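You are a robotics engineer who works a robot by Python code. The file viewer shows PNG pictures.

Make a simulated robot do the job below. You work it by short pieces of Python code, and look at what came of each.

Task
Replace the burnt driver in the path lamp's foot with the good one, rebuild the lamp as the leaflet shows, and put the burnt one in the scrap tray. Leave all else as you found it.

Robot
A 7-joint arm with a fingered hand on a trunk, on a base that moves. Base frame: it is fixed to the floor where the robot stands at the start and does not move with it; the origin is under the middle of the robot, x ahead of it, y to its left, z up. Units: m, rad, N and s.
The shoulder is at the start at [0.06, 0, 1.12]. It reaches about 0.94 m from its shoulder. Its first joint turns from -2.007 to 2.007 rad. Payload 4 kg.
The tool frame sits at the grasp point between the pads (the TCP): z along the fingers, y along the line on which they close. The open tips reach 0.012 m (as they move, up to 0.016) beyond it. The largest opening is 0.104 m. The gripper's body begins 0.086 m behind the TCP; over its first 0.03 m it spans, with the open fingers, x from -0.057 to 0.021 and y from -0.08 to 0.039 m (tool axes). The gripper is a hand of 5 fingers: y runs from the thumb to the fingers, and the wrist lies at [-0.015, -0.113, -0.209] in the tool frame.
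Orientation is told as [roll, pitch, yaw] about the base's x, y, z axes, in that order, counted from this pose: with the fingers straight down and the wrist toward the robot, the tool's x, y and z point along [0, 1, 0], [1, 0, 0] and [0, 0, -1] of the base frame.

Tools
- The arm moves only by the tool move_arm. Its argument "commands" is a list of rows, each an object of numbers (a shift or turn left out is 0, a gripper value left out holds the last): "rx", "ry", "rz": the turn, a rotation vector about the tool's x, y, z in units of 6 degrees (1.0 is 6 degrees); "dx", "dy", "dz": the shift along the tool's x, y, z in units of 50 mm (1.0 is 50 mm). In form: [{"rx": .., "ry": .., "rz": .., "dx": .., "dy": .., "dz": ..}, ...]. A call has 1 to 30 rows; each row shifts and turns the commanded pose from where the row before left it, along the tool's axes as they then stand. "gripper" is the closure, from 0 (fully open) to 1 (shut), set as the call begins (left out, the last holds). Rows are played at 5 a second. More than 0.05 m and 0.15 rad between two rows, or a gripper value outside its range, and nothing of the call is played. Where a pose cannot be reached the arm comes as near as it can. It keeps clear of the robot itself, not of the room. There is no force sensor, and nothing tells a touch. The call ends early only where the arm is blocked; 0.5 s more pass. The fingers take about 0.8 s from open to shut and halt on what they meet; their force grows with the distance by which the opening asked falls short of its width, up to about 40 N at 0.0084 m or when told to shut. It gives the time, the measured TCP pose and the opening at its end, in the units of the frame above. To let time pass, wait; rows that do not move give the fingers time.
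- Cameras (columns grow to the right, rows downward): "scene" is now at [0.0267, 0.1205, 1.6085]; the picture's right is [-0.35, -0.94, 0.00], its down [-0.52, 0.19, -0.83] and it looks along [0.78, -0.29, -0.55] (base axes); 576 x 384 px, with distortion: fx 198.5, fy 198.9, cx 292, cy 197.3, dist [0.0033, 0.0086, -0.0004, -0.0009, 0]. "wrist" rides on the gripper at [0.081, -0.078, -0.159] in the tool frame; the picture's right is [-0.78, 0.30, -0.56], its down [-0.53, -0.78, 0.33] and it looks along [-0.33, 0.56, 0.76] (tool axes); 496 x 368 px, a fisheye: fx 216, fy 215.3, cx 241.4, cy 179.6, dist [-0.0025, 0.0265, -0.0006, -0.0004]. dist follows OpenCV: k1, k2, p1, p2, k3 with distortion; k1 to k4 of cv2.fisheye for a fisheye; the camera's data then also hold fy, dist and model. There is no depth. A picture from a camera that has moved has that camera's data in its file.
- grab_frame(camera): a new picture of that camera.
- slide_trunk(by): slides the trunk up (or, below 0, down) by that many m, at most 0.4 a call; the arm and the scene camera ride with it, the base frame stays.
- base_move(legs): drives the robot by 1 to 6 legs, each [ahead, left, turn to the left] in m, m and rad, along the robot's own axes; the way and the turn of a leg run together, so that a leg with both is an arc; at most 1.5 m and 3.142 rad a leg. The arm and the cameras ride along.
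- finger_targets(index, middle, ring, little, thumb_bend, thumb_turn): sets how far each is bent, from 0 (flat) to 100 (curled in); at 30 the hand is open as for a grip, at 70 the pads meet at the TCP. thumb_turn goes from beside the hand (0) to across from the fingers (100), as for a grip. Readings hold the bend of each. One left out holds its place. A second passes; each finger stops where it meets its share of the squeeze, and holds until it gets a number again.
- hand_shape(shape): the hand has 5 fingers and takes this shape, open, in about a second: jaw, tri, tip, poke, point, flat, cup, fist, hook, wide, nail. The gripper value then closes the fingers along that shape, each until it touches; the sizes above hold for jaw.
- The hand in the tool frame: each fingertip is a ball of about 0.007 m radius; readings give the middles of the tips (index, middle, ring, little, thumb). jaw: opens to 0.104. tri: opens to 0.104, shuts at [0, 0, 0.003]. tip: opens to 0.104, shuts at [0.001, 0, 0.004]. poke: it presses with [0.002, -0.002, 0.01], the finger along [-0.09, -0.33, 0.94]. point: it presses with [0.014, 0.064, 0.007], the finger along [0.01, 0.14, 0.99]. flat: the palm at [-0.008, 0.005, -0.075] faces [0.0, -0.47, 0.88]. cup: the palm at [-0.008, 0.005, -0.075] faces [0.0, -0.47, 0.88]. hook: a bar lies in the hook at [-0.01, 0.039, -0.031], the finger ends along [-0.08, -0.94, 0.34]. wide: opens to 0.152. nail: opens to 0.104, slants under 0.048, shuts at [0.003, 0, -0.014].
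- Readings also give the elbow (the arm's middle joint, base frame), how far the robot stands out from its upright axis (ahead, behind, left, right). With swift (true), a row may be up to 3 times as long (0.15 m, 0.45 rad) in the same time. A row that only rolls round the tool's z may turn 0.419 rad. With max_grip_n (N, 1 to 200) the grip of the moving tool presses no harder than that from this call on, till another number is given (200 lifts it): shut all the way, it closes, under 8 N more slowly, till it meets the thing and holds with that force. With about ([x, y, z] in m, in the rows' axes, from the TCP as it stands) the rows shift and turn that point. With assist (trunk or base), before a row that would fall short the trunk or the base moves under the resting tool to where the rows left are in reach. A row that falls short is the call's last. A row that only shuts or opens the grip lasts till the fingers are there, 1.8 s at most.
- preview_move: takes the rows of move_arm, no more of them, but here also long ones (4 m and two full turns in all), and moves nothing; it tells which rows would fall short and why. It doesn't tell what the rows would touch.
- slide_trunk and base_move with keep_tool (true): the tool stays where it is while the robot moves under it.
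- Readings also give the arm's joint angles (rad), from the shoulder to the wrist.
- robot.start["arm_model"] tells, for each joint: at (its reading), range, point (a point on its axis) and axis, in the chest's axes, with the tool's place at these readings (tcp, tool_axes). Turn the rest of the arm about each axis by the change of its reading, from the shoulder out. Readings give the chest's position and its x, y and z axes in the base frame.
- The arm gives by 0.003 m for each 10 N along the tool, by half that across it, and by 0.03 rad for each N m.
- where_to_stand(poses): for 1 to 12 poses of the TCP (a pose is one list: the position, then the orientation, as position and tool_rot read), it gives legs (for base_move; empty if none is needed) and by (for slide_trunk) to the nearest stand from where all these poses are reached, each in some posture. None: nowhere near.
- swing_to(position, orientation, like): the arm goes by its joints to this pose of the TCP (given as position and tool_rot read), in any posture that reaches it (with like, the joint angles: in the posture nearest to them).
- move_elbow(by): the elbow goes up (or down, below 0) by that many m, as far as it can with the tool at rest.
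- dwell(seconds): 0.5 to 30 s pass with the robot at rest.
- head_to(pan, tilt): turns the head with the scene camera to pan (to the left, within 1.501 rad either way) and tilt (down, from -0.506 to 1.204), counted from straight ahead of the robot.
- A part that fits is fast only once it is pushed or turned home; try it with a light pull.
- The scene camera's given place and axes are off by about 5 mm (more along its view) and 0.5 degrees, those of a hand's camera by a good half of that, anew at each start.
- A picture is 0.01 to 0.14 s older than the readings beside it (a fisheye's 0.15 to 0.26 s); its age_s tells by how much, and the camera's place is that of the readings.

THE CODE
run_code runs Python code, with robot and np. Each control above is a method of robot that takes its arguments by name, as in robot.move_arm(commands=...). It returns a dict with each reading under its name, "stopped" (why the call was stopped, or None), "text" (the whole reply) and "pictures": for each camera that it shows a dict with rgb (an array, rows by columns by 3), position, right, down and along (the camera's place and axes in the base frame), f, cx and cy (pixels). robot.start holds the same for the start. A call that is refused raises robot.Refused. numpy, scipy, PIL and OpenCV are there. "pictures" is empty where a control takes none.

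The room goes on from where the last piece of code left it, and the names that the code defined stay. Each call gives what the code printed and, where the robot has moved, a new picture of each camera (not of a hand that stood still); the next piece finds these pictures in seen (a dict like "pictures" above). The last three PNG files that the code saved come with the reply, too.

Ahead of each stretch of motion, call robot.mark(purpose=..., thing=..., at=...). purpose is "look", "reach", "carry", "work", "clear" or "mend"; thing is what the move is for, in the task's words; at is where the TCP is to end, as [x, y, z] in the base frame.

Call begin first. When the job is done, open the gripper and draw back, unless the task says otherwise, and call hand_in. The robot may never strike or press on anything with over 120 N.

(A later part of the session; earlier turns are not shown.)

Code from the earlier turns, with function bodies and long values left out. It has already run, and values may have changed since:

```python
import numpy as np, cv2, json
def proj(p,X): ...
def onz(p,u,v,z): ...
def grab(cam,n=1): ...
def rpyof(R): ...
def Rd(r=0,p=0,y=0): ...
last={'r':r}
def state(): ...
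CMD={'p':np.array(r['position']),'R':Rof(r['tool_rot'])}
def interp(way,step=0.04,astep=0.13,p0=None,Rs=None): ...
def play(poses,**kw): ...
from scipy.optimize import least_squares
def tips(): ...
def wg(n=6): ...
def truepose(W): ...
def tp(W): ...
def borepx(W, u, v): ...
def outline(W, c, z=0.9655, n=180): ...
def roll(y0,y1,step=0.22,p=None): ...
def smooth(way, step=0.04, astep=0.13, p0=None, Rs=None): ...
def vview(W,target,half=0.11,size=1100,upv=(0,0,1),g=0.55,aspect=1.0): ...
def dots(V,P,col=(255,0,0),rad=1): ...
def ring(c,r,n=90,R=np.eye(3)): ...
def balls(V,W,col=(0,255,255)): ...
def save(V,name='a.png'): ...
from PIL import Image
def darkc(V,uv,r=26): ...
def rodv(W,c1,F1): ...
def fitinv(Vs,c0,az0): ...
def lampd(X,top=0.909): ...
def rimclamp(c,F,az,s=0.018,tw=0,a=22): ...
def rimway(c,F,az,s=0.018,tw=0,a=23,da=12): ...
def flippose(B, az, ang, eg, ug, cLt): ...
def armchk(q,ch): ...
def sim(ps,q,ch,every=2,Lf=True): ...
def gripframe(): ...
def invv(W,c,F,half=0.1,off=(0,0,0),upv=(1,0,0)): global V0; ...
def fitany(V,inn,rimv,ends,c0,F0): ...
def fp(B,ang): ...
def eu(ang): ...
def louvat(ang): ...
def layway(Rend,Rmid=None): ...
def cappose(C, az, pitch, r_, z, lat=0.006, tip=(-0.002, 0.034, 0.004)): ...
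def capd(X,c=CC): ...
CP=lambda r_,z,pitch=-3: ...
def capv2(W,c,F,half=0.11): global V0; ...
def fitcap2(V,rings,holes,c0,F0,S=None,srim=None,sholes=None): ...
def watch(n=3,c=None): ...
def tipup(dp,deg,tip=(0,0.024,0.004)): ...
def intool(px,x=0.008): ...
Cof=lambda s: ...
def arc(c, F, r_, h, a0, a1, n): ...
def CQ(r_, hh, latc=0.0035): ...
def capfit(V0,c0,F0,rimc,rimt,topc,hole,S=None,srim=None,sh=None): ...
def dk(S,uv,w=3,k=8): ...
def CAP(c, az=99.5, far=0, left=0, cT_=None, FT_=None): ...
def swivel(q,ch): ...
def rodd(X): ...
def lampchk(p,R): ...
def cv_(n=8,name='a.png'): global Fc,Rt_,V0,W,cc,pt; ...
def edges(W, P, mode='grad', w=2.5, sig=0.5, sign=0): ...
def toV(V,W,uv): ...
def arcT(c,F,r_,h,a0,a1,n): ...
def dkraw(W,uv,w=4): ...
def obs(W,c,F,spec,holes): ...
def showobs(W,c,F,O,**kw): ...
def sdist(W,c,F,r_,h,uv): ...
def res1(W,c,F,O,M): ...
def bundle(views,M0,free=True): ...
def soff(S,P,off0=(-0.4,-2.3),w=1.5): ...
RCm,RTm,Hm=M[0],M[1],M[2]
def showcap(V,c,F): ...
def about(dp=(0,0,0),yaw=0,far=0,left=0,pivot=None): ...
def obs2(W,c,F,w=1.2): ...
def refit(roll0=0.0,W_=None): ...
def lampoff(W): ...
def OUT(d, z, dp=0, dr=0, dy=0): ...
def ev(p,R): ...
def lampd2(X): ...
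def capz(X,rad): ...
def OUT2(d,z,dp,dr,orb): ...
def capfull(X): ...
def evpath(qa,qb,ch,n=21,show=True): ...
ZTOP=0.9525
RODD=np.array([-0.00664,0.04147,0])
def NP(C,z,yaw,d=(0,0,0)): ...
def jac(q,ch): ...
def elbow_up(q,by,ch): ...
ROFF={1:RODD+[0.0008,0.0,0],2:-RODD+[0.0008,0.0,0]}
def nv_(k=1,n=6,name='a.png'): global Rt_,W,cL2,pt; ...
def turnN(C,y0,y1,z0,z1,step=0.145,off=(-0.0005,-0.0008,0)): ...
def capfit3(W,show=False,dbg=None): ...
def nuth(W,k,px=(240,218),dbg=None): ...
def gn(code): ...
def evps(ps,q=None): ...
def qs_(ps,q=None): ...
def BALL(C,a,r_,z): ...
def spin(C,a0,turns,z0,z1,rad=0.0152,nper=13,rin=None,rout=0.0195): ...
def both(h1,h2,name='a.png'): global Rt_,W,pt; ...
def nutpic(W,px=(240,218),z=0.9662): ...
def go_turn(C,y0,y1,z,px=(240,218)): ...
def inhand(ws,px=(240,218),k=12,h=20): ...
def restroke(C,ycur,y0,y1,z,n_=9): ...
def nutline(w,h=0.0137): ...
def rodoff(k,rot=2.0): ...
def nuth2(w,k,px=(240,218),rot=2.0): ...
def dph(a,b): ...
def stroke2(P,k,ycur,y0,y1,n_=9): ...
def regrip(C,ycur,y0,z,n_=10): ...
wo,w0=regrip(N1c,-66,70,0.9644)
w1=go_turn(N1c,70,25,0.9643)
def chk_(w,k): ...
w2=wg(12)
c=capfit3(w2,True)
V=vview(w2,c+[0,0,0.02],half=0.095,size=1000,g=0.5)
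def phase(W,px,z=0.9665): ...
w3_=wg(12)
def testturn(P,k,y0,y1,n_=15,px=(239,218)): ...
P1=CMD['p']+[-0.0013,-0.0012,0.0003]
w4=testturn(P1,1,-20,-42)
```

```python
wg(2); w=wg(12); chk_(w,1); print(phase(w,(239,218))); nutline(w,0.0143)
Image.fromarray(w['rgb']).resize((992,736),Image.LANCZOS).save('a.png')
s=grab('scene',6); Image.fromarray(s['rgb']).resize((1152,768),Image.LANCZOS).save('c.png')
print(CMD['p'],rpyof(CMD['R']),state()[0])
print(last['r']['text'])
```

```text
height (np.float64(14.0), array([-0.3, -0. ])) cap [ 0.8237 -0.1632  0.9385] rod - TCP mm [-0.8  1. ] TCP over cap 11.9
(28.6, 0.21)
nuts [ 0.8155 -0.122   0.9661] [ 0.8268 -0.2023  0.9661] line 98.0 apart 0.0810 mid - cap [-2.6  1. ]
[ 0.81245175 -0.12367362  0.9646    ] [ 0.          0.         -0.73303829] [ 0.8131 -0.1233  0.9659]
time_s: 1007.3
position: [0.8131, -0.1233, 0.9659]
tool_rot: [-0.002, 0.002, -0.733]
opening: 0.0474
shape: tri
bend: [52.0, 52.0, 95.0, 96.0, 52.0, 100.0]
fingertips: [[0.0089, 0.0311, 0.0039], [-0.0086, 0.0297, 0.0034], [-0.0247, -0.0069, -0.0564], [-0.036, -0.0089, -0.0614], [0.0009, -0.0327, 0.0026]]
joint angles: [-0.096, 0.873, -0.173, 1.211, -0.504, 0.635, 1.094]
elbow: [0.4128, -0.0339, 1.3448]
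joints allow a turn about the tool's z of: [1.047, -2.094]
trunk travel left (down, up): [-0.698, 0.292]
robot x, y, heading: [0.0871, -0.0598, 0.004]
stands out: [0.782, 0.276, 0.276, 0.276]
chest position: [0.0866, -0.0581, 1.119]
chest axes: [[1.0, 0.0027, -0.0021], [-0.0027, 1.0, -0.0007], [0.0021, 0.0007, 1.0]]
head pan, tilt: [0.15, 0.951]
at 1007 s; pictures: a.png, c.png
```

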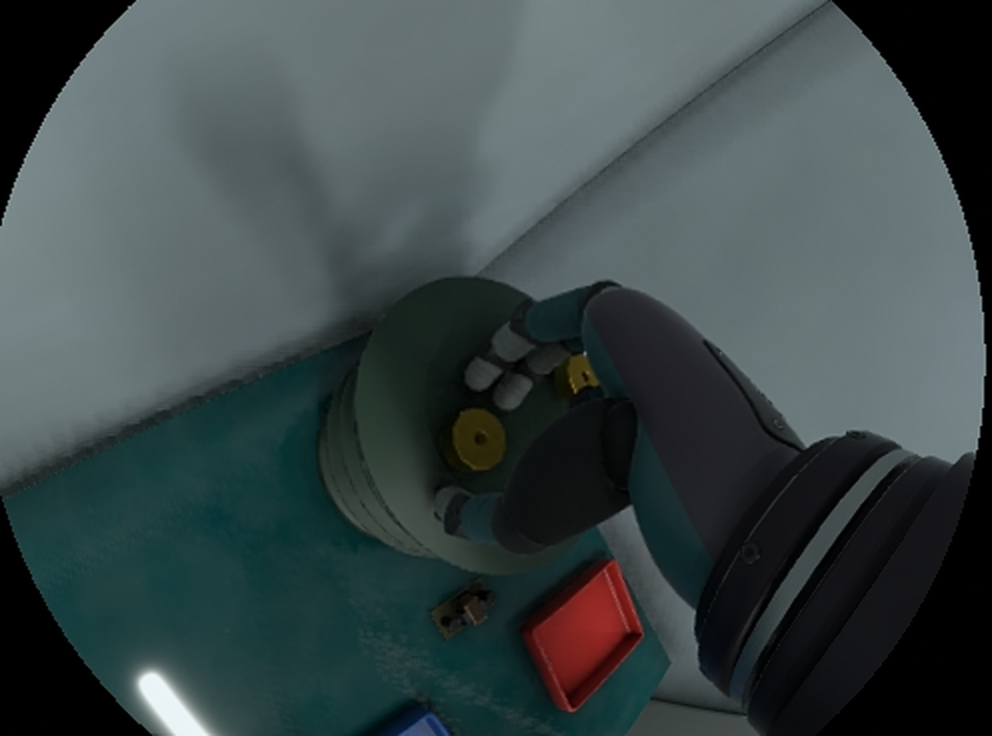

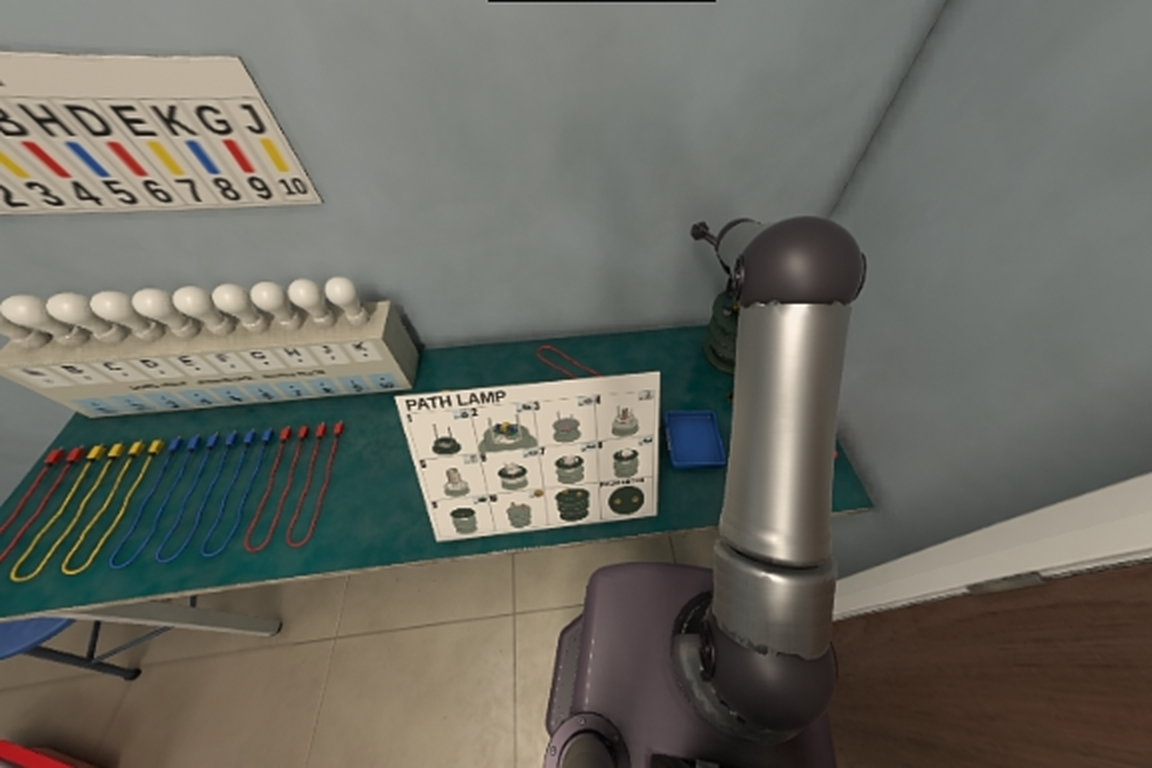

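```python
import linecache
Image.fromarray(inhand([w3_,w4],px=(280,195),k=12,h=25)).save('a.png')
c=capfit3(w,True)
V=vview(w,c+[0,0,0.02],half=0.095,size=1000,g=0.5); dots(V,ring(c+rodoff(2,2.5)+[0,0,Hm+0.0143],0.014,40)); dots(V,ring(c+rodoff(1,2.5)+[0,0,Hm+0.0143],0.014,40)); dots(V,ring(c+[0,0,0.001],RCm,120),(0,0,255)); balls(V,w); save(V,'b.png')
print(RODD,ROFF,RCm,Hm,ZTOP)
for ww in (wo,w0,w1,w2,w3_,w4,w): print(capfit3(ww).round(4), truepose(ww)[0].round(4), np.degrees(rpyof(truepose(ww)[1])).round(1))
```

```text
cap [ 0.8237 -0.1632  0.9385] top z 0.9518 70 / 114
[-0.00664  0.04147  0.     ] {1: array([-0.00584,  0.04147,  0.     ]), 2: array([ 0.00744, -0.04127,  0.     ])} 0.08569047678160416 0.013304349775959927 0.9525
[ 0.8194 -0.1655  0.9396] [ 0.8138 -0.1241  0.9635] [-0.2 -0.1 69.9]
[ 0.8189 -0.1664  0.9388] [ 0.8134 -0.1242  0.9631] [-0.  -0.1 69.8]
[ 0.8207 -0.1667  0.9381] [ 0.8152 -0.1276  0.9619] [ 0.1 -0.3 24.8]
[ 0.8209 -0.1637  0.9387] [ 0.8126 -0.1265  0.963 ] [  0.3   0.1 -20.2]
[ 0.8216 -0.1643  0.9387] [ 0.8148 -0.1218  0.9633] [  0.2   0.  -20. ]
[ 0.8238 -0.1631  0.9384] [ 0.8161 -0.123   0.9637] [ -0.    0.2 -42. ]
[ 0.8237 -0.1632  0.9385] [ 0.8161 -0.123   0.9637] [ -0.    0.2 -42. ]
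at 1007 s; pictures: a.png, b.png
```

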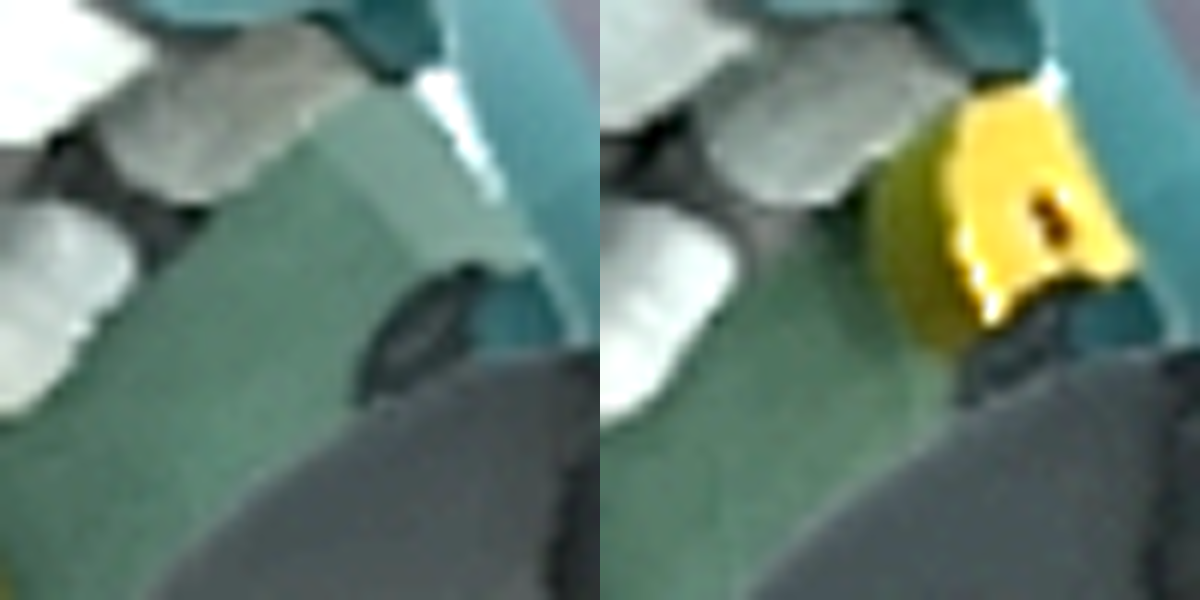

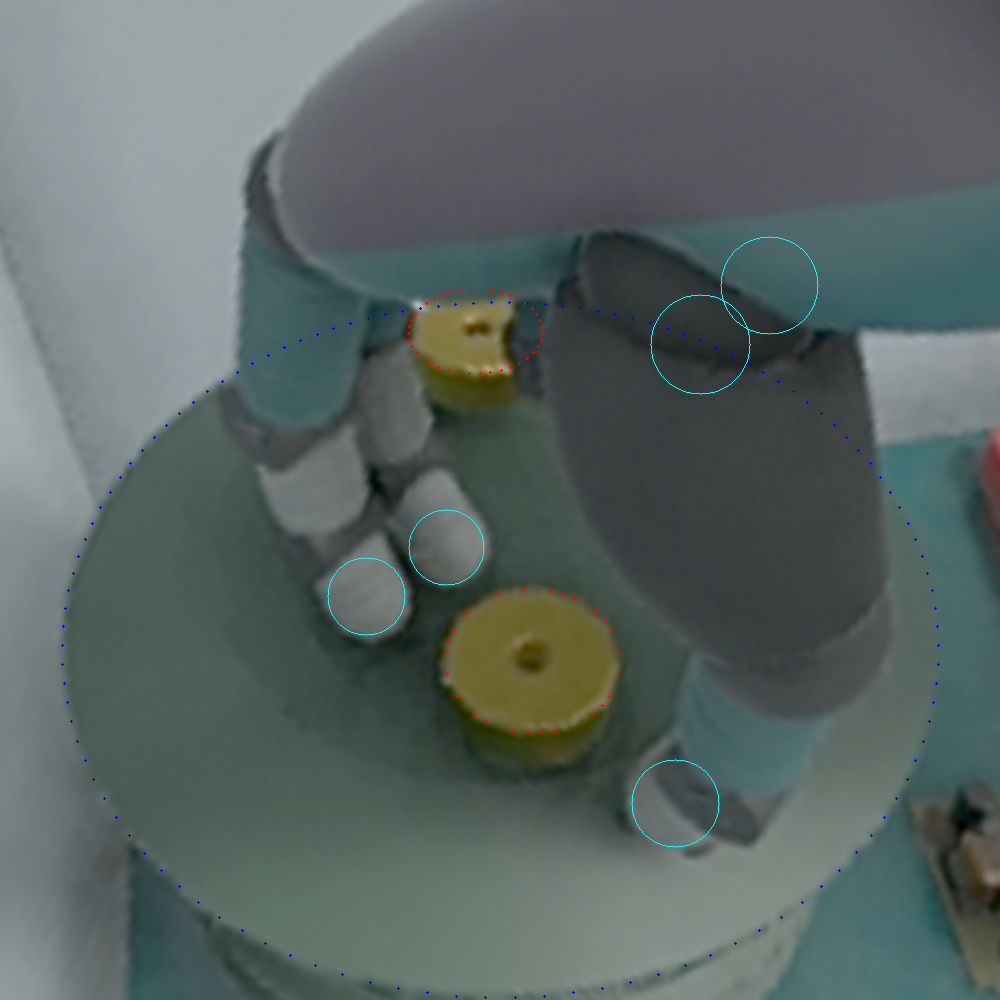

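```python
print(borepx(w,239,218))
robot.mark(purpose='work',thing='first thumb nut',at=[float(v) for v in P1])
w5=testturn(P1,1,-42,-65)
Image.fromarray(np.hstack([nutpic(w4),nutpic(w5)])).save('a.png')
```

```text
(np.float64(239.43), np.float64(219.09))
t 1007.8 pos [0.8131, -0.1233, 0.9659] rpy [ -0.1   0.1 -42. ] open 0.0474 stopped None
   q [-0.096, 0.873, -0.173, 1.211, -0.504, 0.635, 1.094] elbow [0.4088, -0.0331, 1.3445] bend [52.0, 52.0, 95.0, 96.0, 52.0, 100.0]
   err mm [0.6 0.4 1.3] deg [-0.01  0.16  0.  ]
   gripped 0.0199 [0.0084, 0.016, 0.0036] [-0.0087, 0.0144, 0.0021] [0.0013, -0.0192, 0.0026] [239.8 218.8]
t 1011.8 pos [0.8128, -0.123, 0.9657] rpy [ -0.2   0.  -64.9] open 0.0181 stopped None
   q [-0.194, 0.977, -0.295, 1.035, -0.436, 0.939, 1.414] elbow [0.4301, -0.0038, 1.3133] bend [64.0, 64.0, 100.0, 100.0, 62.0, 100.0]
   err mm [0.3 0.7 1.1] deg [-0.1   0.21  0.14]
   turned 0.0181 [0.0104, 0.0152, 0.0041] [-0.0078, 0.0154, 0.0039] [-0.0005, -0.0187, 0.0036] [240. 219.]
t 1013.4 pos [0.8133, -0.1238, 0.9662] rpy [ -0.2   0.1 -64.9] open 0.0469 stopped None
   q [-0.192, 0.979, -0.295, 1.031, -0.435, 0.942, 1.414] elbow [0.4301, -0.0038, 1.3133] bend [52.0, 52.0, 95.0, 96.0, 52.0, 100.0]
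   err mm [ 0.8 -0.1  1.6] deg [-0.02  0.18  0.08]
   height (np.float64(14.8), array([-0.3,  0.1])) cap [ 0.822  -0.1632  0.9388] rod - TCP mm [-0.7  2.1] TCP over cap 12.0
>>> phase (11.9, 0.09)
at 1013 s; pictures: scene, wrist, b.png, a.png
```

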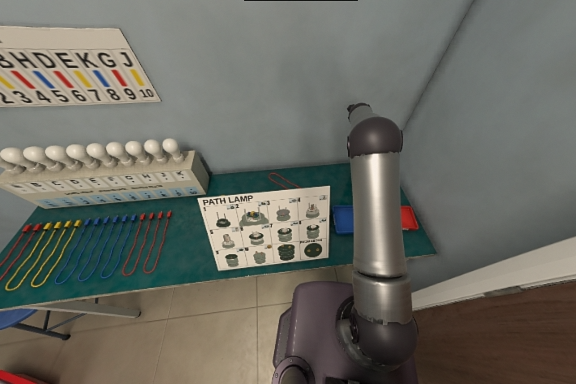

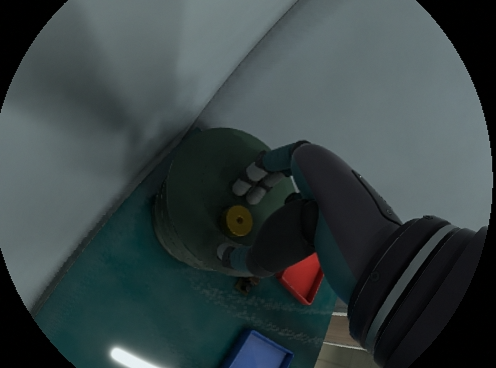

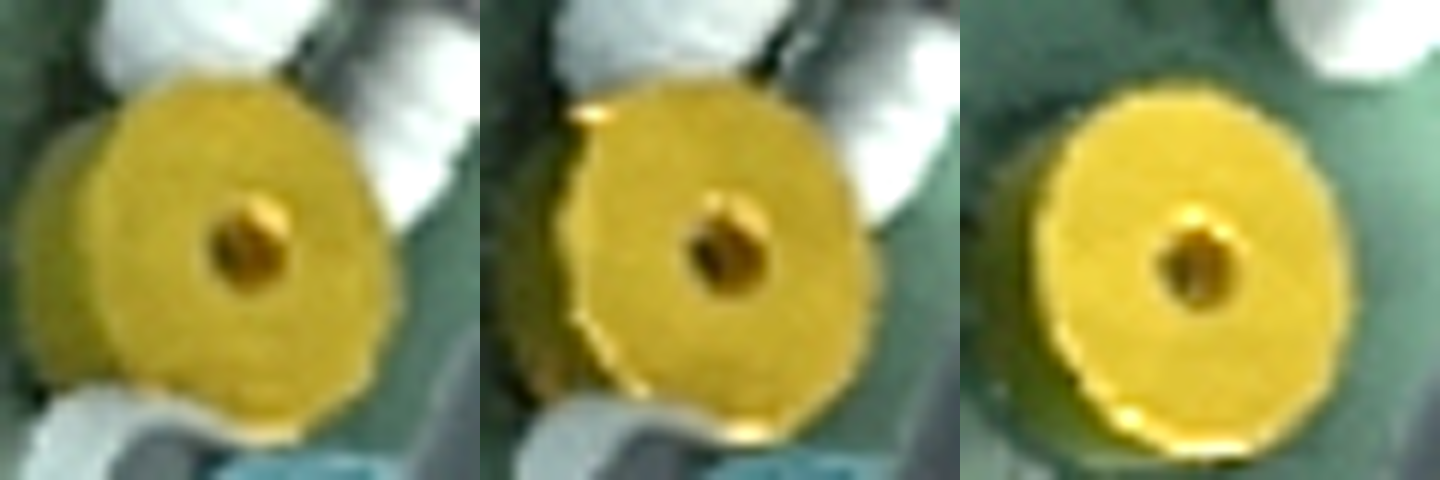

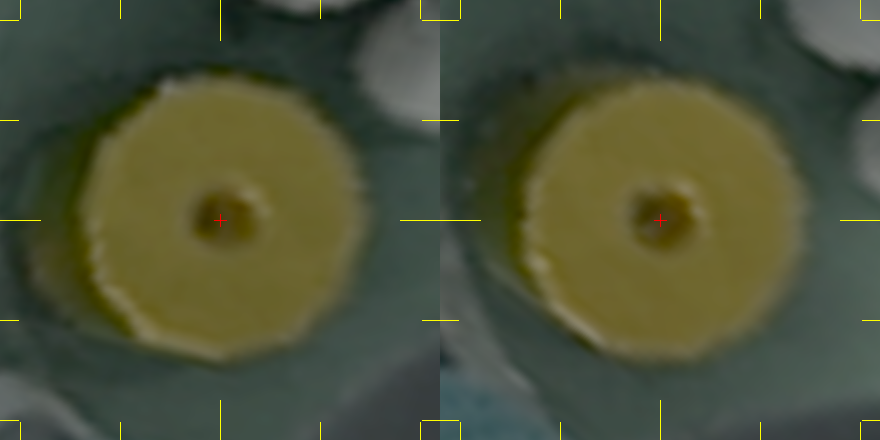

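```python
def cerr(w,px=(239,218),tgt=(239.6,218.7),z=0.9665):
    b=borepx(w,*px); d=onz(w,*b,z)-onz(w,*tgt,z); d[2]=0; return d,np.round(b,1)
print(cerr(w5),cerr(w4),cerr(w3_,(241,219)))
P65=P1+cerr(w5)[0]
robot.mark(purpose='work',thing='first thumb nut',at=[float(v) for v in P1])
ps=roll(-65,25,0.24,P1); play(ps+[ps[-1]]*2,gripper=0.55)
wg(2); w6=wg(12); print(cerr(w6)); chk_(w6,1); print(phase(w6,(239,218)))
Image.fromarray(np.hstack([nutpic(w5),nutpic(w6)])).save('a.png')
```

```text
(array([-0.0007,  0.0011,  0.    ]), array([239.3, 220.1])) (array([-0.0003,  0.0003,  0.    ]), array([239.4, 219.1])) (array([-0.0006, -0.0022,  0.    ]), array([241.7, 219.7]))
t 1016.1 pos [0.8128, -0.123, 0.966] rpy [-0.1 -0.1 25.1] open 0.0471 stopped None
   q [0.634, 1.044, 0.82, 1.159, -0.45, 0.614, -0.459] elbow [0.3878, -0.2387, 1.297] bend [52.0, 52.0, 95.0, 96.0, 52.0, 100.0]
   err mm [0.3 0.7 1.4] deg [-0.06 -0.15  0.1 ]
(array([0.   , 0.002, 0.   ]), array([238.3, 216.9]))
   height (np.float64(14.0), array([0.1, 0.2])) cap [ 0.8205 -0.1626  0.9385] rod - TCP mm [-0.8  1.5] TCP over cap 12.6
(12.5, 0.17)
at 1016 s; pictures: scene, wrist, a.png
```

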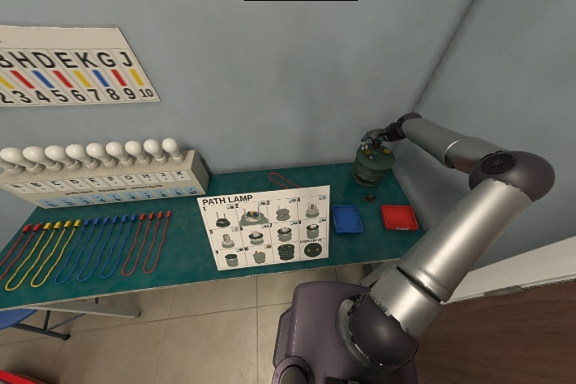

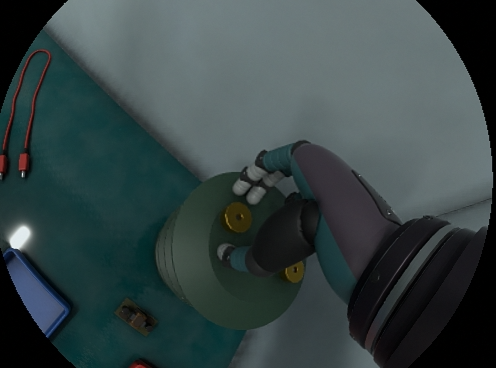

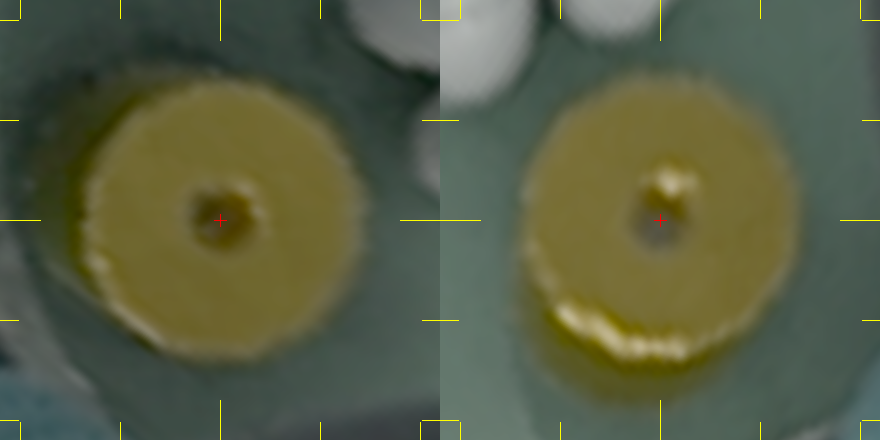

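```python
def seg(Pa,Pb,ya,yb,st=0.13):
    n=max(1,int(np.ceil(abs(np.radians(yb-ya))/st))); return [(Pa+(Pb-Pa)*i/n,Rd(0,0,ya+(yb-ya)*i/n)) for i in range(1,n+1)]
def fst(tag,w):
    f=last['r']['fingertips']; print('  >>',tag,'open',last['r']['opening'],f[0],f[1],f[4],'bore',cerr(w)[1],(cerr(w)[0][:2]*1000).round(1),'phase',phase(w,(239,218)))
Pa=P1+[0,0.002,0]; Pb=P1+[-0.0003,0.0008,0]
robot.mark(purpose='work',thing='first thumb nut',at=[float(v) for v in Pb])
play([(Pa,Rd(0,0,25))]*2)
r=robot.move_arm(commands=[dict(dx=0.0)],gripper=1.0,max_grip_n=15); last['r']=r
wg(2); wa=wg(8); fst('grip',wa)
Pm=Pa+(Pb-Pa)*0.5
ps=seg(Pa,Pm,25,-15); play(ps+[ps[-1]]*2); wg(2); wb=wg(8); fst('-15',wb)
Image.fromarray(inhand([w6,wa,wb])).save('b.png')
```

```text
t 1016.7 pos [0.8142, -0.1225, 0.9644] rpy [-0.1 -0.1 25.1] open 0.0471 stopped None
   q [0.63, 1.04, 0.819, 1.162, -0.45, 0.611, -0.456] elbow [0.3871, -0.237, 1.2933] bend [52.0, 52.0, 95.0, 96.0, 52.0, 100.0]
   err mm [ 1.7 -0.8 -0.2] deg [-0.06 -0.15  0.1 ]
  >> grip open 0.016 [0.0092, 0.0131, 0.0038] [-0.0097, 0.0152, 0.0044] [-0.0001, -0.0172, 0.0036] bore [242.4 220.2] [ 1.5 -2.8] phase (14.1, 0.2)
t 1021.0 pos [0.8134, -0.1195, 0.9647] rpy [  0.2   0.  -14.8] open 0.0161 stopped None
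   q [0.175, 0.819, 0.14, 1.302, -0.478, 0.415, 0.527] elbow [0.3954, -0.1023, 1.3569] bend [65.0, 63.0, 100.0, 100.0, 63.0, 100.0]
   err mm [1.1 2.8 0.1] deg [ 0.22 -0.06  0.22]
  >> -15 open 0.0161 [0.0092, 0.0133, 0.0042] [-0.0076, 0.0159, 0.0038] [-0.0019, -0.0166, 0.0037] bore [242.6 219.1] [ 0.4 -3.1] phase (9.4, 0.27)
at 1021 s; pictures: scene, wrist, b.png
```

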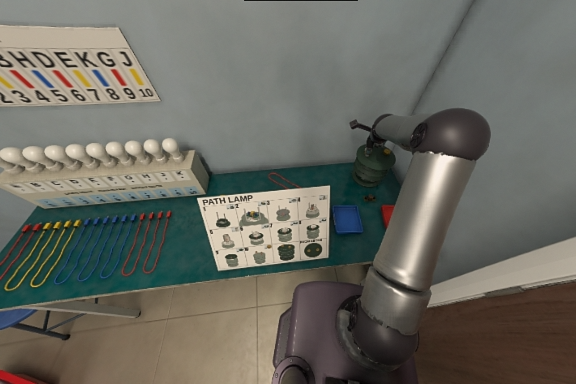

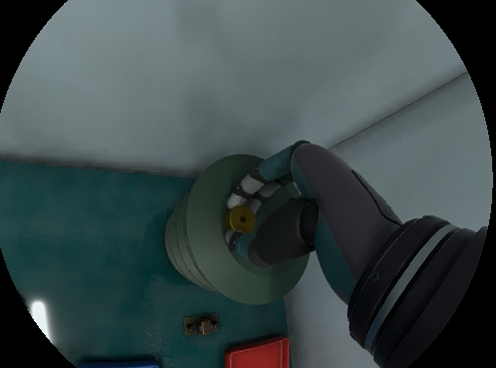

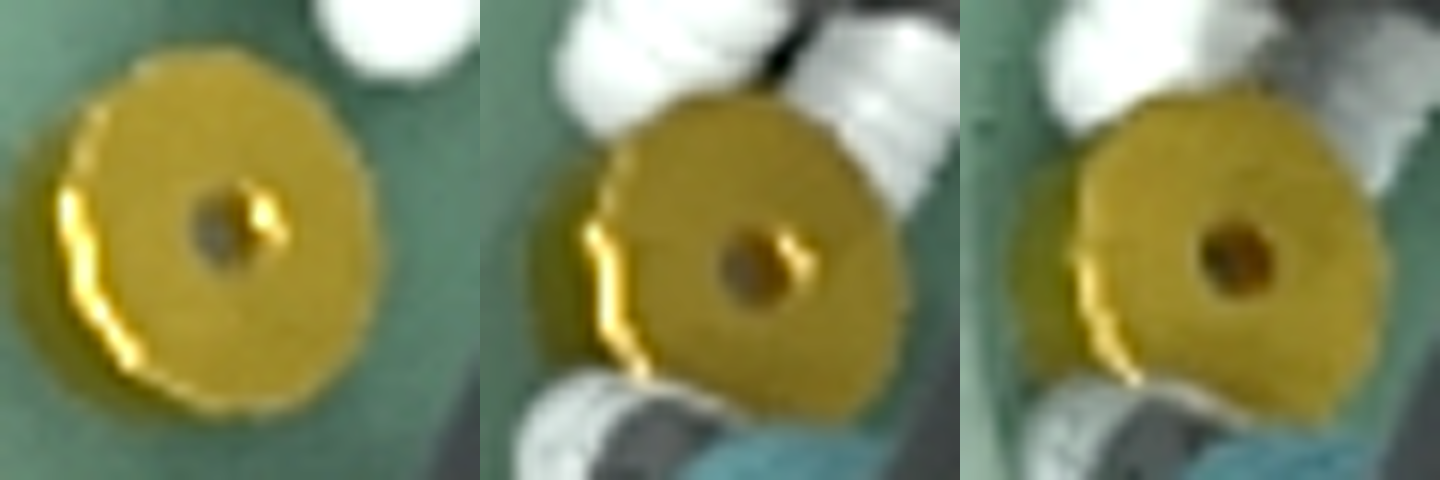

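```python
Pn=Pm+[0.0002,-0.0012,0]
ps=seg(Pm,Pn,-15,-29); play(ps+[ps[-1]]*2); wg(2); wc=wg(10); fst('-29',wc); chk_(wc,1)
Image.fromarray(inhand([wa,wb,wc])).save('b.png')
Image.fromarray(np.hstack([nutpic(wa,(242,220)),nutpic(wb,(242,219)),nutpic(wc,(242,219))])).save('a.png')
```

```text
t 1022.0 pos [0.8161, -0.1202, 0.965] rpy [  0.3   0.2 -28.8] open 0.017 stopped None
   q [0.0, 0.831, -0.068, 1.271, -0.476, 0.499, 0.833] elbow [0.4053, -0.057, 1.3556] bend [66.0, 63.0, 100.0, 100.0, 63.0, 100.0]
   err mm [3.6 3.3 0.4] deg [0.33 0.01 0.24]
  >> -29 open 0.017 [0.0093, 0.0131, 0.0022] [-0.0076, 0.0159, 0.0038] [-0.0004, -0.0155, 0.0026] bore [243.3 220.2] [-1.4 -3.8] phase (24.4, 0.05)
   height (np.float64(13.5), array([0.1, 0. ])) cap [ 0.8214 -0.1652  0.9399] rod - TCP mm [-2.4 -3.5] TCP over cap 11.7
at 1022 s; pictures: scene, wrist, b.png, a.png
```

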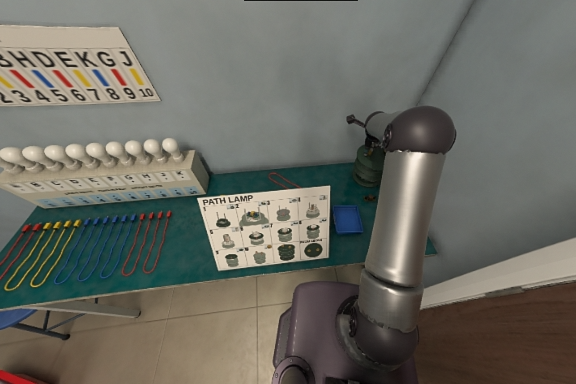

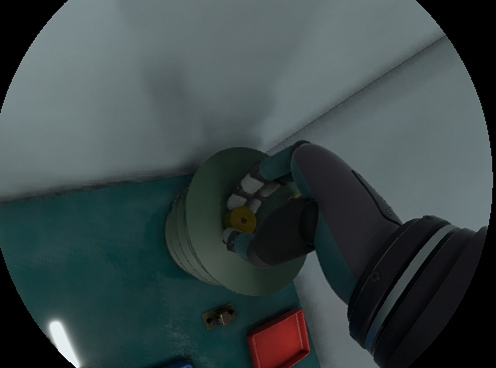

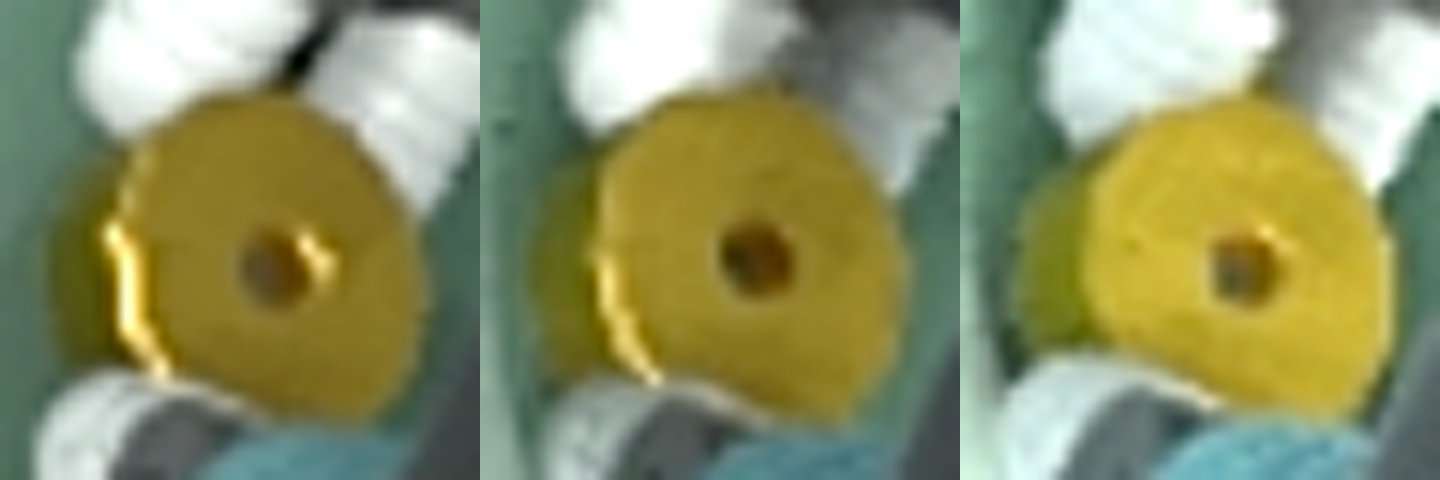

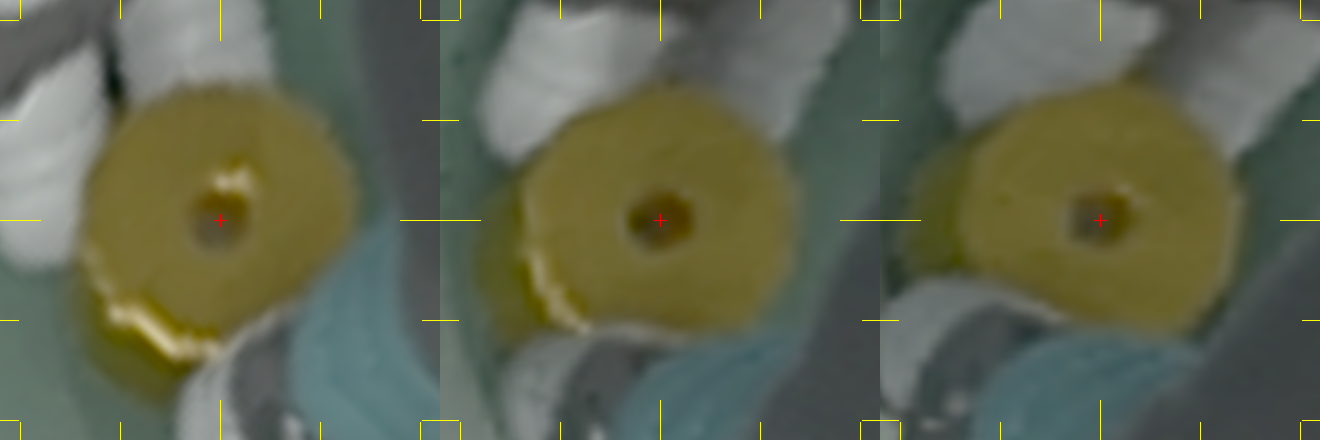

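```python
play([(CMD['p'].copy(),CMD['R'])]*3,gripper=0.55)
wg(2); w7=wg(14); print(cerr(w7,(242,220))); chk_(w7,1); print(phase(w7,(242,220))); tp(w7)
Image.fromarray(np.hstack([nutpic(w6),nutpic(w7,(242,220))])).save('a.png')
```

```text
t 1024.4 pos [0.8139, -0.1253, 0.9648] rpy [ -0.1   0.2 -29. ] open 0.0474 stopped None
   q [0.003, 0.834, -0.07, 1.267, -0.476, 0.506, 0.831] elbow [0.4044, -0.0575, 1.3514] bend [52.0, 52.0, 95.0, 96.0, 50.0, 100.0]
   err mm [ 1.4 -1.8  0.2] deg [0.06 0.23 0.01]
(array([ 3.e-04, -1.e-04,  0.e+00]), array([239.6, 218.4]))
   height (np.float64(14.3), array([-0.3, -0.1])) cap [ 0.8214 -0.164   0.9382] rod - TCP mm [-0.4  0.6] TCP over cap 11.9
(5.4, 0.2)
true [ 0.8134 -0.1235  0.9634] [  0.09   0.32 -29.08] minus cmd [ 0.9 -0.  -1.2]
at 1024 s; pictures: scene, wrist, a.png
```

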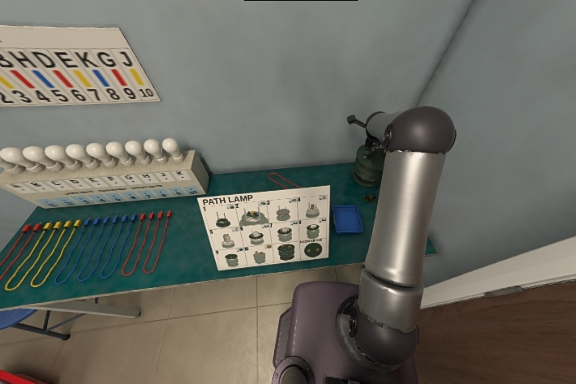

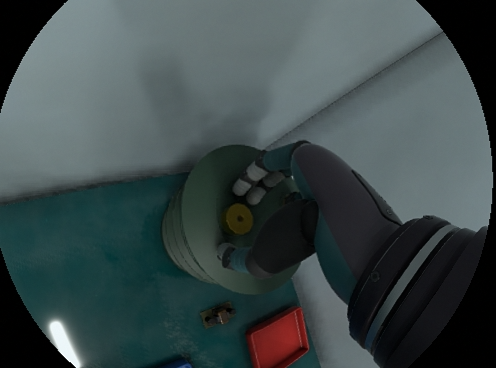

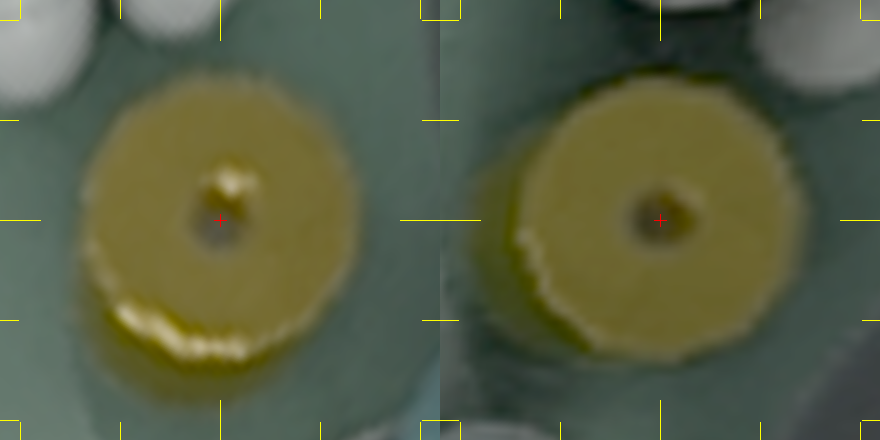

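```python
P1=CMD['p'].copy()
robot.mark(purpose='work',thing='first thumb nut',at=[float(v) for v in P1])
w8=testturn(P1,1,-29,-51); print(cerr(w8))
Image.fromarray(np.hstack([nutpic(w7),nutpic(w8)])).save('a.png')
```

```text
t 1024.9 pos [0.8143, -0.1255, 0.9651] rpy [ -0.1   0.2 -29. ] open 0.0474 stopped None
   q [0.003, 0.834, -0.068, 1.265, -0.475, 0.508, 0.829] elbow [0.4044, -0.0575, 1.3514] bend [52.0, 52.0, 95.0, 96.0, 50.0, 100.0]
   err mm [ 1.8 -2.   0.5] deg [0.06 0.23 0.01]
   gripped 0.0172 [0.0083, 0.0162, 0.0057] [-0.0091, 0.0144, 0.0043] [-0.0001, -0.0202, 0.0032] [238.7 219.3]
t 1028.0 pos [0.8155, -0.1233, 0.9657] rpy [  0.    0.  -50.7] open 0.0167 stopped None
   q [-0.15, 0.906, -0.237, 1.157, -0.482, 0.74, 1.23] elbow [0.4175, -0.0158, 1.3307] bend [64.0, 64.0, 100.0, 100.0, 62.0, 100.0]
   err mm [3.  0.2 1.1] deg [0.   0.   0.29]
   turned 0.0167 [0.0099, 0.0139, 0.0036] [-0.0093, 0.016, 0.0046] [-0.004, -0.0198, 0.0027] [240.4 219.5]
t 1029.5 pos [0.8138, -0.1235, 0.9654] rpy [ -0.1  -0.1 -51. ] open 0.0475 stopped None
   q [-0.15, 0.908, -0.237, 1.154, -0.48, 0.745, 1.23] elbow [0.4175, -0.0158, 1.3307] bend [52.0, 52.0, 95.0, 97.0, 52.0, 100.0]
   err mm [ 1.3 -0.   0.8] deg [-0.12  0.05  0.01]
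   height (np.float64(13.9), array([-0.3,  0. ])) cap [ 0.8222 -0.1625  0.9385] rod - TCP mm [-0.5  0.8] TCP over cap 11.8
>>> phase (5.2, 0.12)
(array([-0.0002,  0.0002,  0.    ]), array([239.5, 218.9]))
at 1030 s; pictures: scene, wrist, b.png, a.png
```

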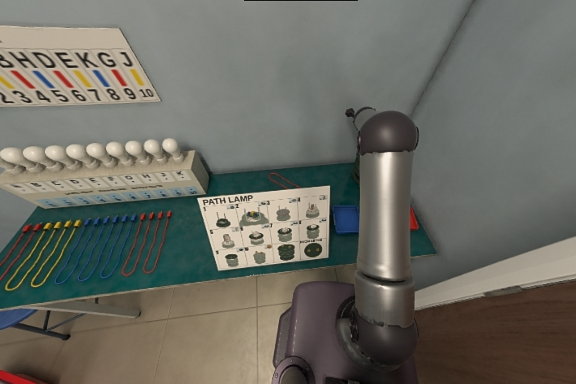

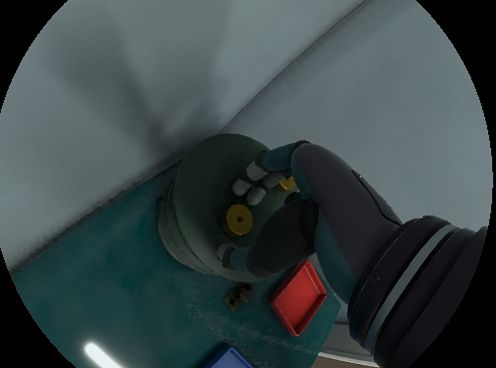

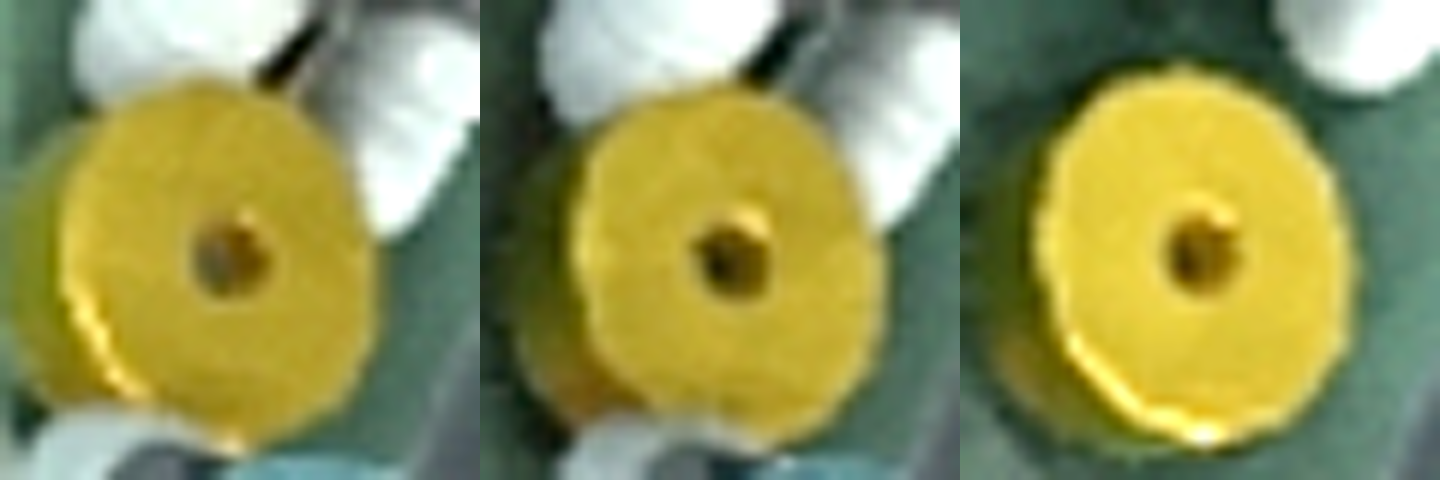

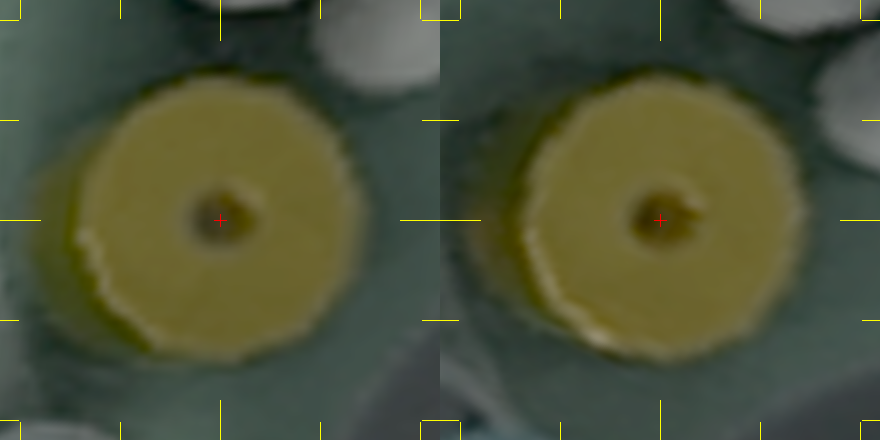

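```python
p=CMD['p'].copy(); P2=np.array([0.8292,-0.2058,0.9646])
ps=smooth([(p+[0,0,0.019],Rd(0,0,-47),0.012),((p+P2)/2+[0,0,0.027],Rd(0,0,-8)),(P2+[0,0,0.020],Rd(0,0,32),0.02),(P2+[0,0,0.012],Rd(0,0,36),0.01)])
for a,b in ps: print(a.round(4),np.degrees(rpyof(b)).round(0))
evps(ps); evps(ps[-1:]+[(P2,Rd(0,0,36))]+roll(36,-64,0.15,P2))
```

```text
[ 0.8125 -0.1235  0.979 ] [  0.   0. -48.]
[ 0.8126 -0.124   0.9848] [  0.   0. -44.]
[ 0.8136 -0.1287  0.9874] [  0.   0. -36.]
[ 0.8152 -0.137   0.9893] [  0.   0. -29.]
[ 0.8173 -0.1471  0.9907] [  0.   0. -22.]
[ 0.8194 -0.1574  0.9914] [  0.   0. -14.]
[ 0.8211 -0.166   0.9916] [ 0.  0. -7.]
[ 0.823  -0.1752  0.9913] [0. 0. 1.]
[ 0.8251 -0.1854  0.9906] [0. 0. 8.]
[ 0.827  -0.1949  0.9893] [ 0.  0. 16.]
[ 0.8285 -0.2022  0.9875] [ 0.  0. 23.]
[ 0.8292 -0.2057  0.9852] [ 0.  0. 31.]
[ 0.8292 -0.2058  0.9766] [ 0.  0. 36.]
13 armframe, armwall, armleaf, leaf, back, right, frame, lamp [ 0.112  0.066  0.206  0.207  0.04   0.02   0.358 -0.   ] max dq 0.21 [ 0.67  1.2   0.9   0.81 -0.33  0.94 -0.89] 47
14 armframe, armwall, armleaf, leaf, back, right, frame, lamp [ 0.123  0.066  0.202  0.255  0.022  0.02   0.356 -0.007] max dq 0.21 [-0.12  1.05 -0.46  0.95 -0.21  0.87  1.18] -23
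at 1030 s; pictures: none, as the robot has not moved
```

```python
robot.mark(purpose='reach',thing='second thumb nut',at=[float(v) for v in P2])
play(ps+[ps[-1]]*2,gripper=0.55)
wg(2); v0=wg(12); tp(v0)
pw,Rw=truepose(v0); c=capfit3(v0,True); X=c+rodoff(2,2.5)+[0,0,Hm+0.0143]; px=proj(v0,X)[0]; b=borepx(v0,*px); print(px,b,((onz(v0,*b,X[2])-pw)*1000).round(1),((X-pw)*1000).round(1))
print(nuth2(v0,2,px,2.5),phase(v0,px))
pw8,R8=truepose(w8); print('centred nut in tool',(R8.T@(onz(w8,239.6,218.7,capfit3(w8)[2]+Hm+0.0143)-pw8)*1000).round(1),'now',(Rw.T@(onz(v0,*b,X[2])-pw)*1000).round(1))
```

```text
t 1033.5 pos [0.8314, -0.2063, 0.9768] rpy [-0.1  0.  36. ] open 0.0475 stopped None
   q [0.665, 1.196, 0.873, 0.796, -0.305, 0.939, -0.908] elbow [0.4025, -0.2589, 1.2473] bend [52.0, 52.0, 95.0, 96.0, 52.0, 100.0]
   err mm [ 2.2 -0.5  0.2] deg [-0.05 -0.03  0.04]
true [ 0.8311 -0.207   0.9753] [-0.000e+00  3.000e-02  3.595e+01] minus cmd [ 1.9 -1.2 -1.3]
cap [ 0.8217 -0.1651  0.9385] top z 0.9518 150 / 179
[232.22894996 220.04441486] (np.float64(231.47), np.float64(219.52)) [-1.4  1.5 -9.2] [-0.9  0.8 -9.2]
(np.float64(13.4), array([0.1, 0.7]), np.float64(-9.0)) (27.2, 0.14)
centred nut in tool [ 0.4 -1.  -2.5] now [ 2.1 -0.2  9.2]
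at 1034 s; pictures: scene, wrist
```

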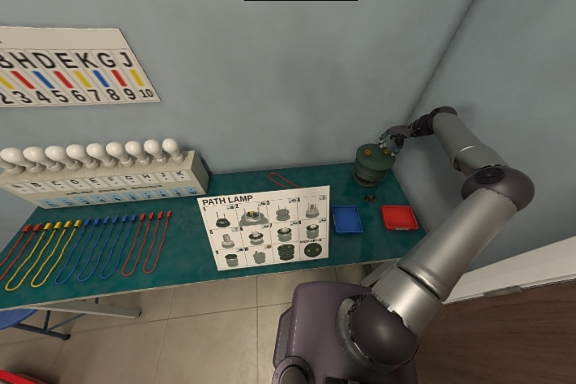

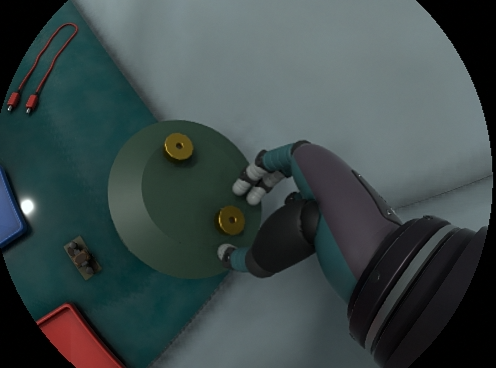

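```python
P2=np.array([0.8289,-0.2047,0.9646])
play(interp([(P2,Rd(0,0,36),0.006)])+[(P2,Rd(0,0,36))]*2,gripper=0.55)
wg(2); v1=wg(12); print(cerr(v1)); chk_(v1,2); print(phase(v1,(239,218)))
Image.fromarray(np.hstack([nutpic(v0,(231,220)),nutpic(v1)])).save('a.png')
```

```text
t 1034.6 pos [0.8309, -0.2047, 0.9659] rpy [-0.1  0.  36. ] open 0.0475 stopped None
   q [0.667, 1.204, 0.869, 0.815, -0.307, 0.915, -0.911] elbow [0.4027, -0.2618, 1.2445] bend [52.0, 52.0, 95.0, 96.0, 52.0, 100.0]
   err mm [2.  0.  1.3] deg [-0.05 -0.03  0.04]
(array([-0.0005, -0.0008,  0.    ]), array([239.6, 219.8]))
   height (np.float64(13.8), array([0.1, 0.8])) cap [ 0.8202 -0.165   0.9388] rod - TCP mm [-0.2 -2. ] TCP over cap 12.9
(28.0, 0.16)
at 1035 s; pictures: scene, wrist, a.png
```

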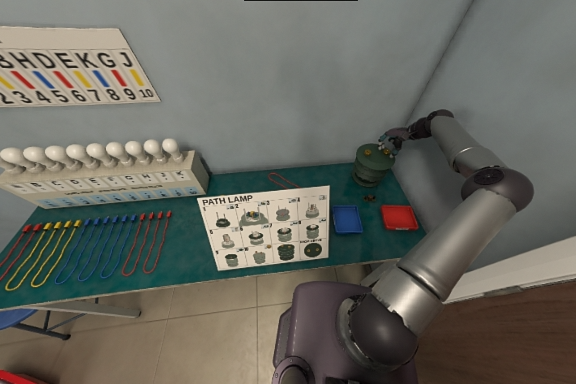

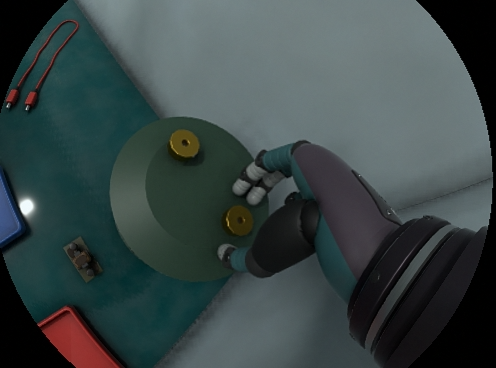

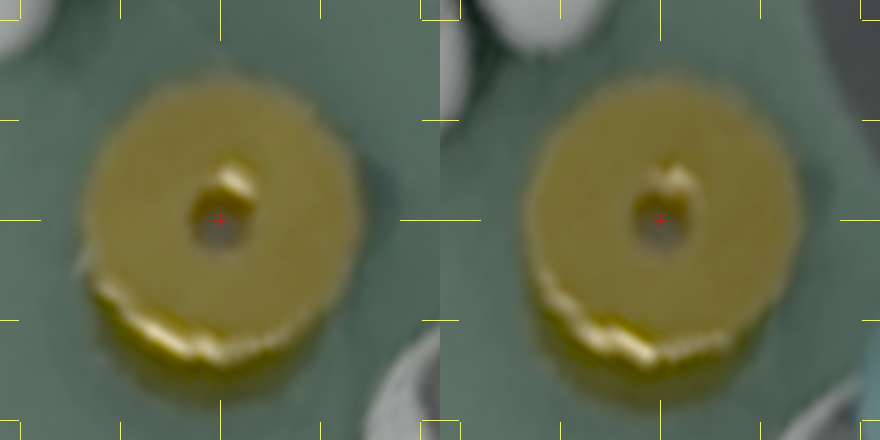

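```python
P2=np.array([0.8288,-0.2053,0.9641])
robot.mark(purpose='work',thing='second thumb nut',at=[float(v) for v in P2])
play([(P2,Rd(0,0,36))]*2)
r=robot.move_arm(commands=[dict(dx=0.0)],gripper=1.0,max_grip_n=12); last['r']=r
wg(2); va=wg(8); fst('grip',va)
ps=seg(P2,P2,36,14); play(ps+[ps[-1]]*2); wg(2); vb=wg(10); fst('14',vb)
Image.fromarray(inhand([v1,va,vb])).save('b.png')
```

```text
t 1035.2 pos [0.8309, -0.205, 0.9657] rpy [-0.1  0.  36. ] open 0.0475 stopped None
   q [0.667, 1.206, 0.869, 0.813, -0.307, 0.916, -0.913] elbow [0.4007, -0.2649, 1.2421] bend [52.0, 52.0, 95.0, 96.0, 52.0, 100.0]
   err mm [2.1 0.3 1.6] deg [-0.05 -0.03  0.04]
  >> grip open 0.02 [0.0088, 0.0156, 0.0034] [-0.0089, 0.0152, 0.004] [-0.0001, -0.0202, 0.0026] bore [239.9 220.1] [-0.4 -1.3] phase (27.4, 0.21)
t 1038.0 pos [0.8302, -0.204, 0.9647] rpy [ 0.3 -0.1 14.3] open 0.019 stopped None
   q [0.641, 1.066, 0.7, 1.028, -0.36, 0.63, -0.44] elbow [0.3921, -0.2422, 1.2876] bend [64.0, 63.0, 100.0, 100.0, 62.0, 100.0]
   err mm [1.4 1.3 0.6] deg [0.29 0.01 0.27]
  >> 14 open 0.019 [0.0088, 0.0149, 0.0033] [-0.0095, 0.0152, 0.0042] [-0.0025, -0.0199, 0.0032] bore [240.8 220.1] [-0.2 -1.7] phase (15.2, 0.15)
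at 1038 s; pictures: scene, wrist, b.png
```

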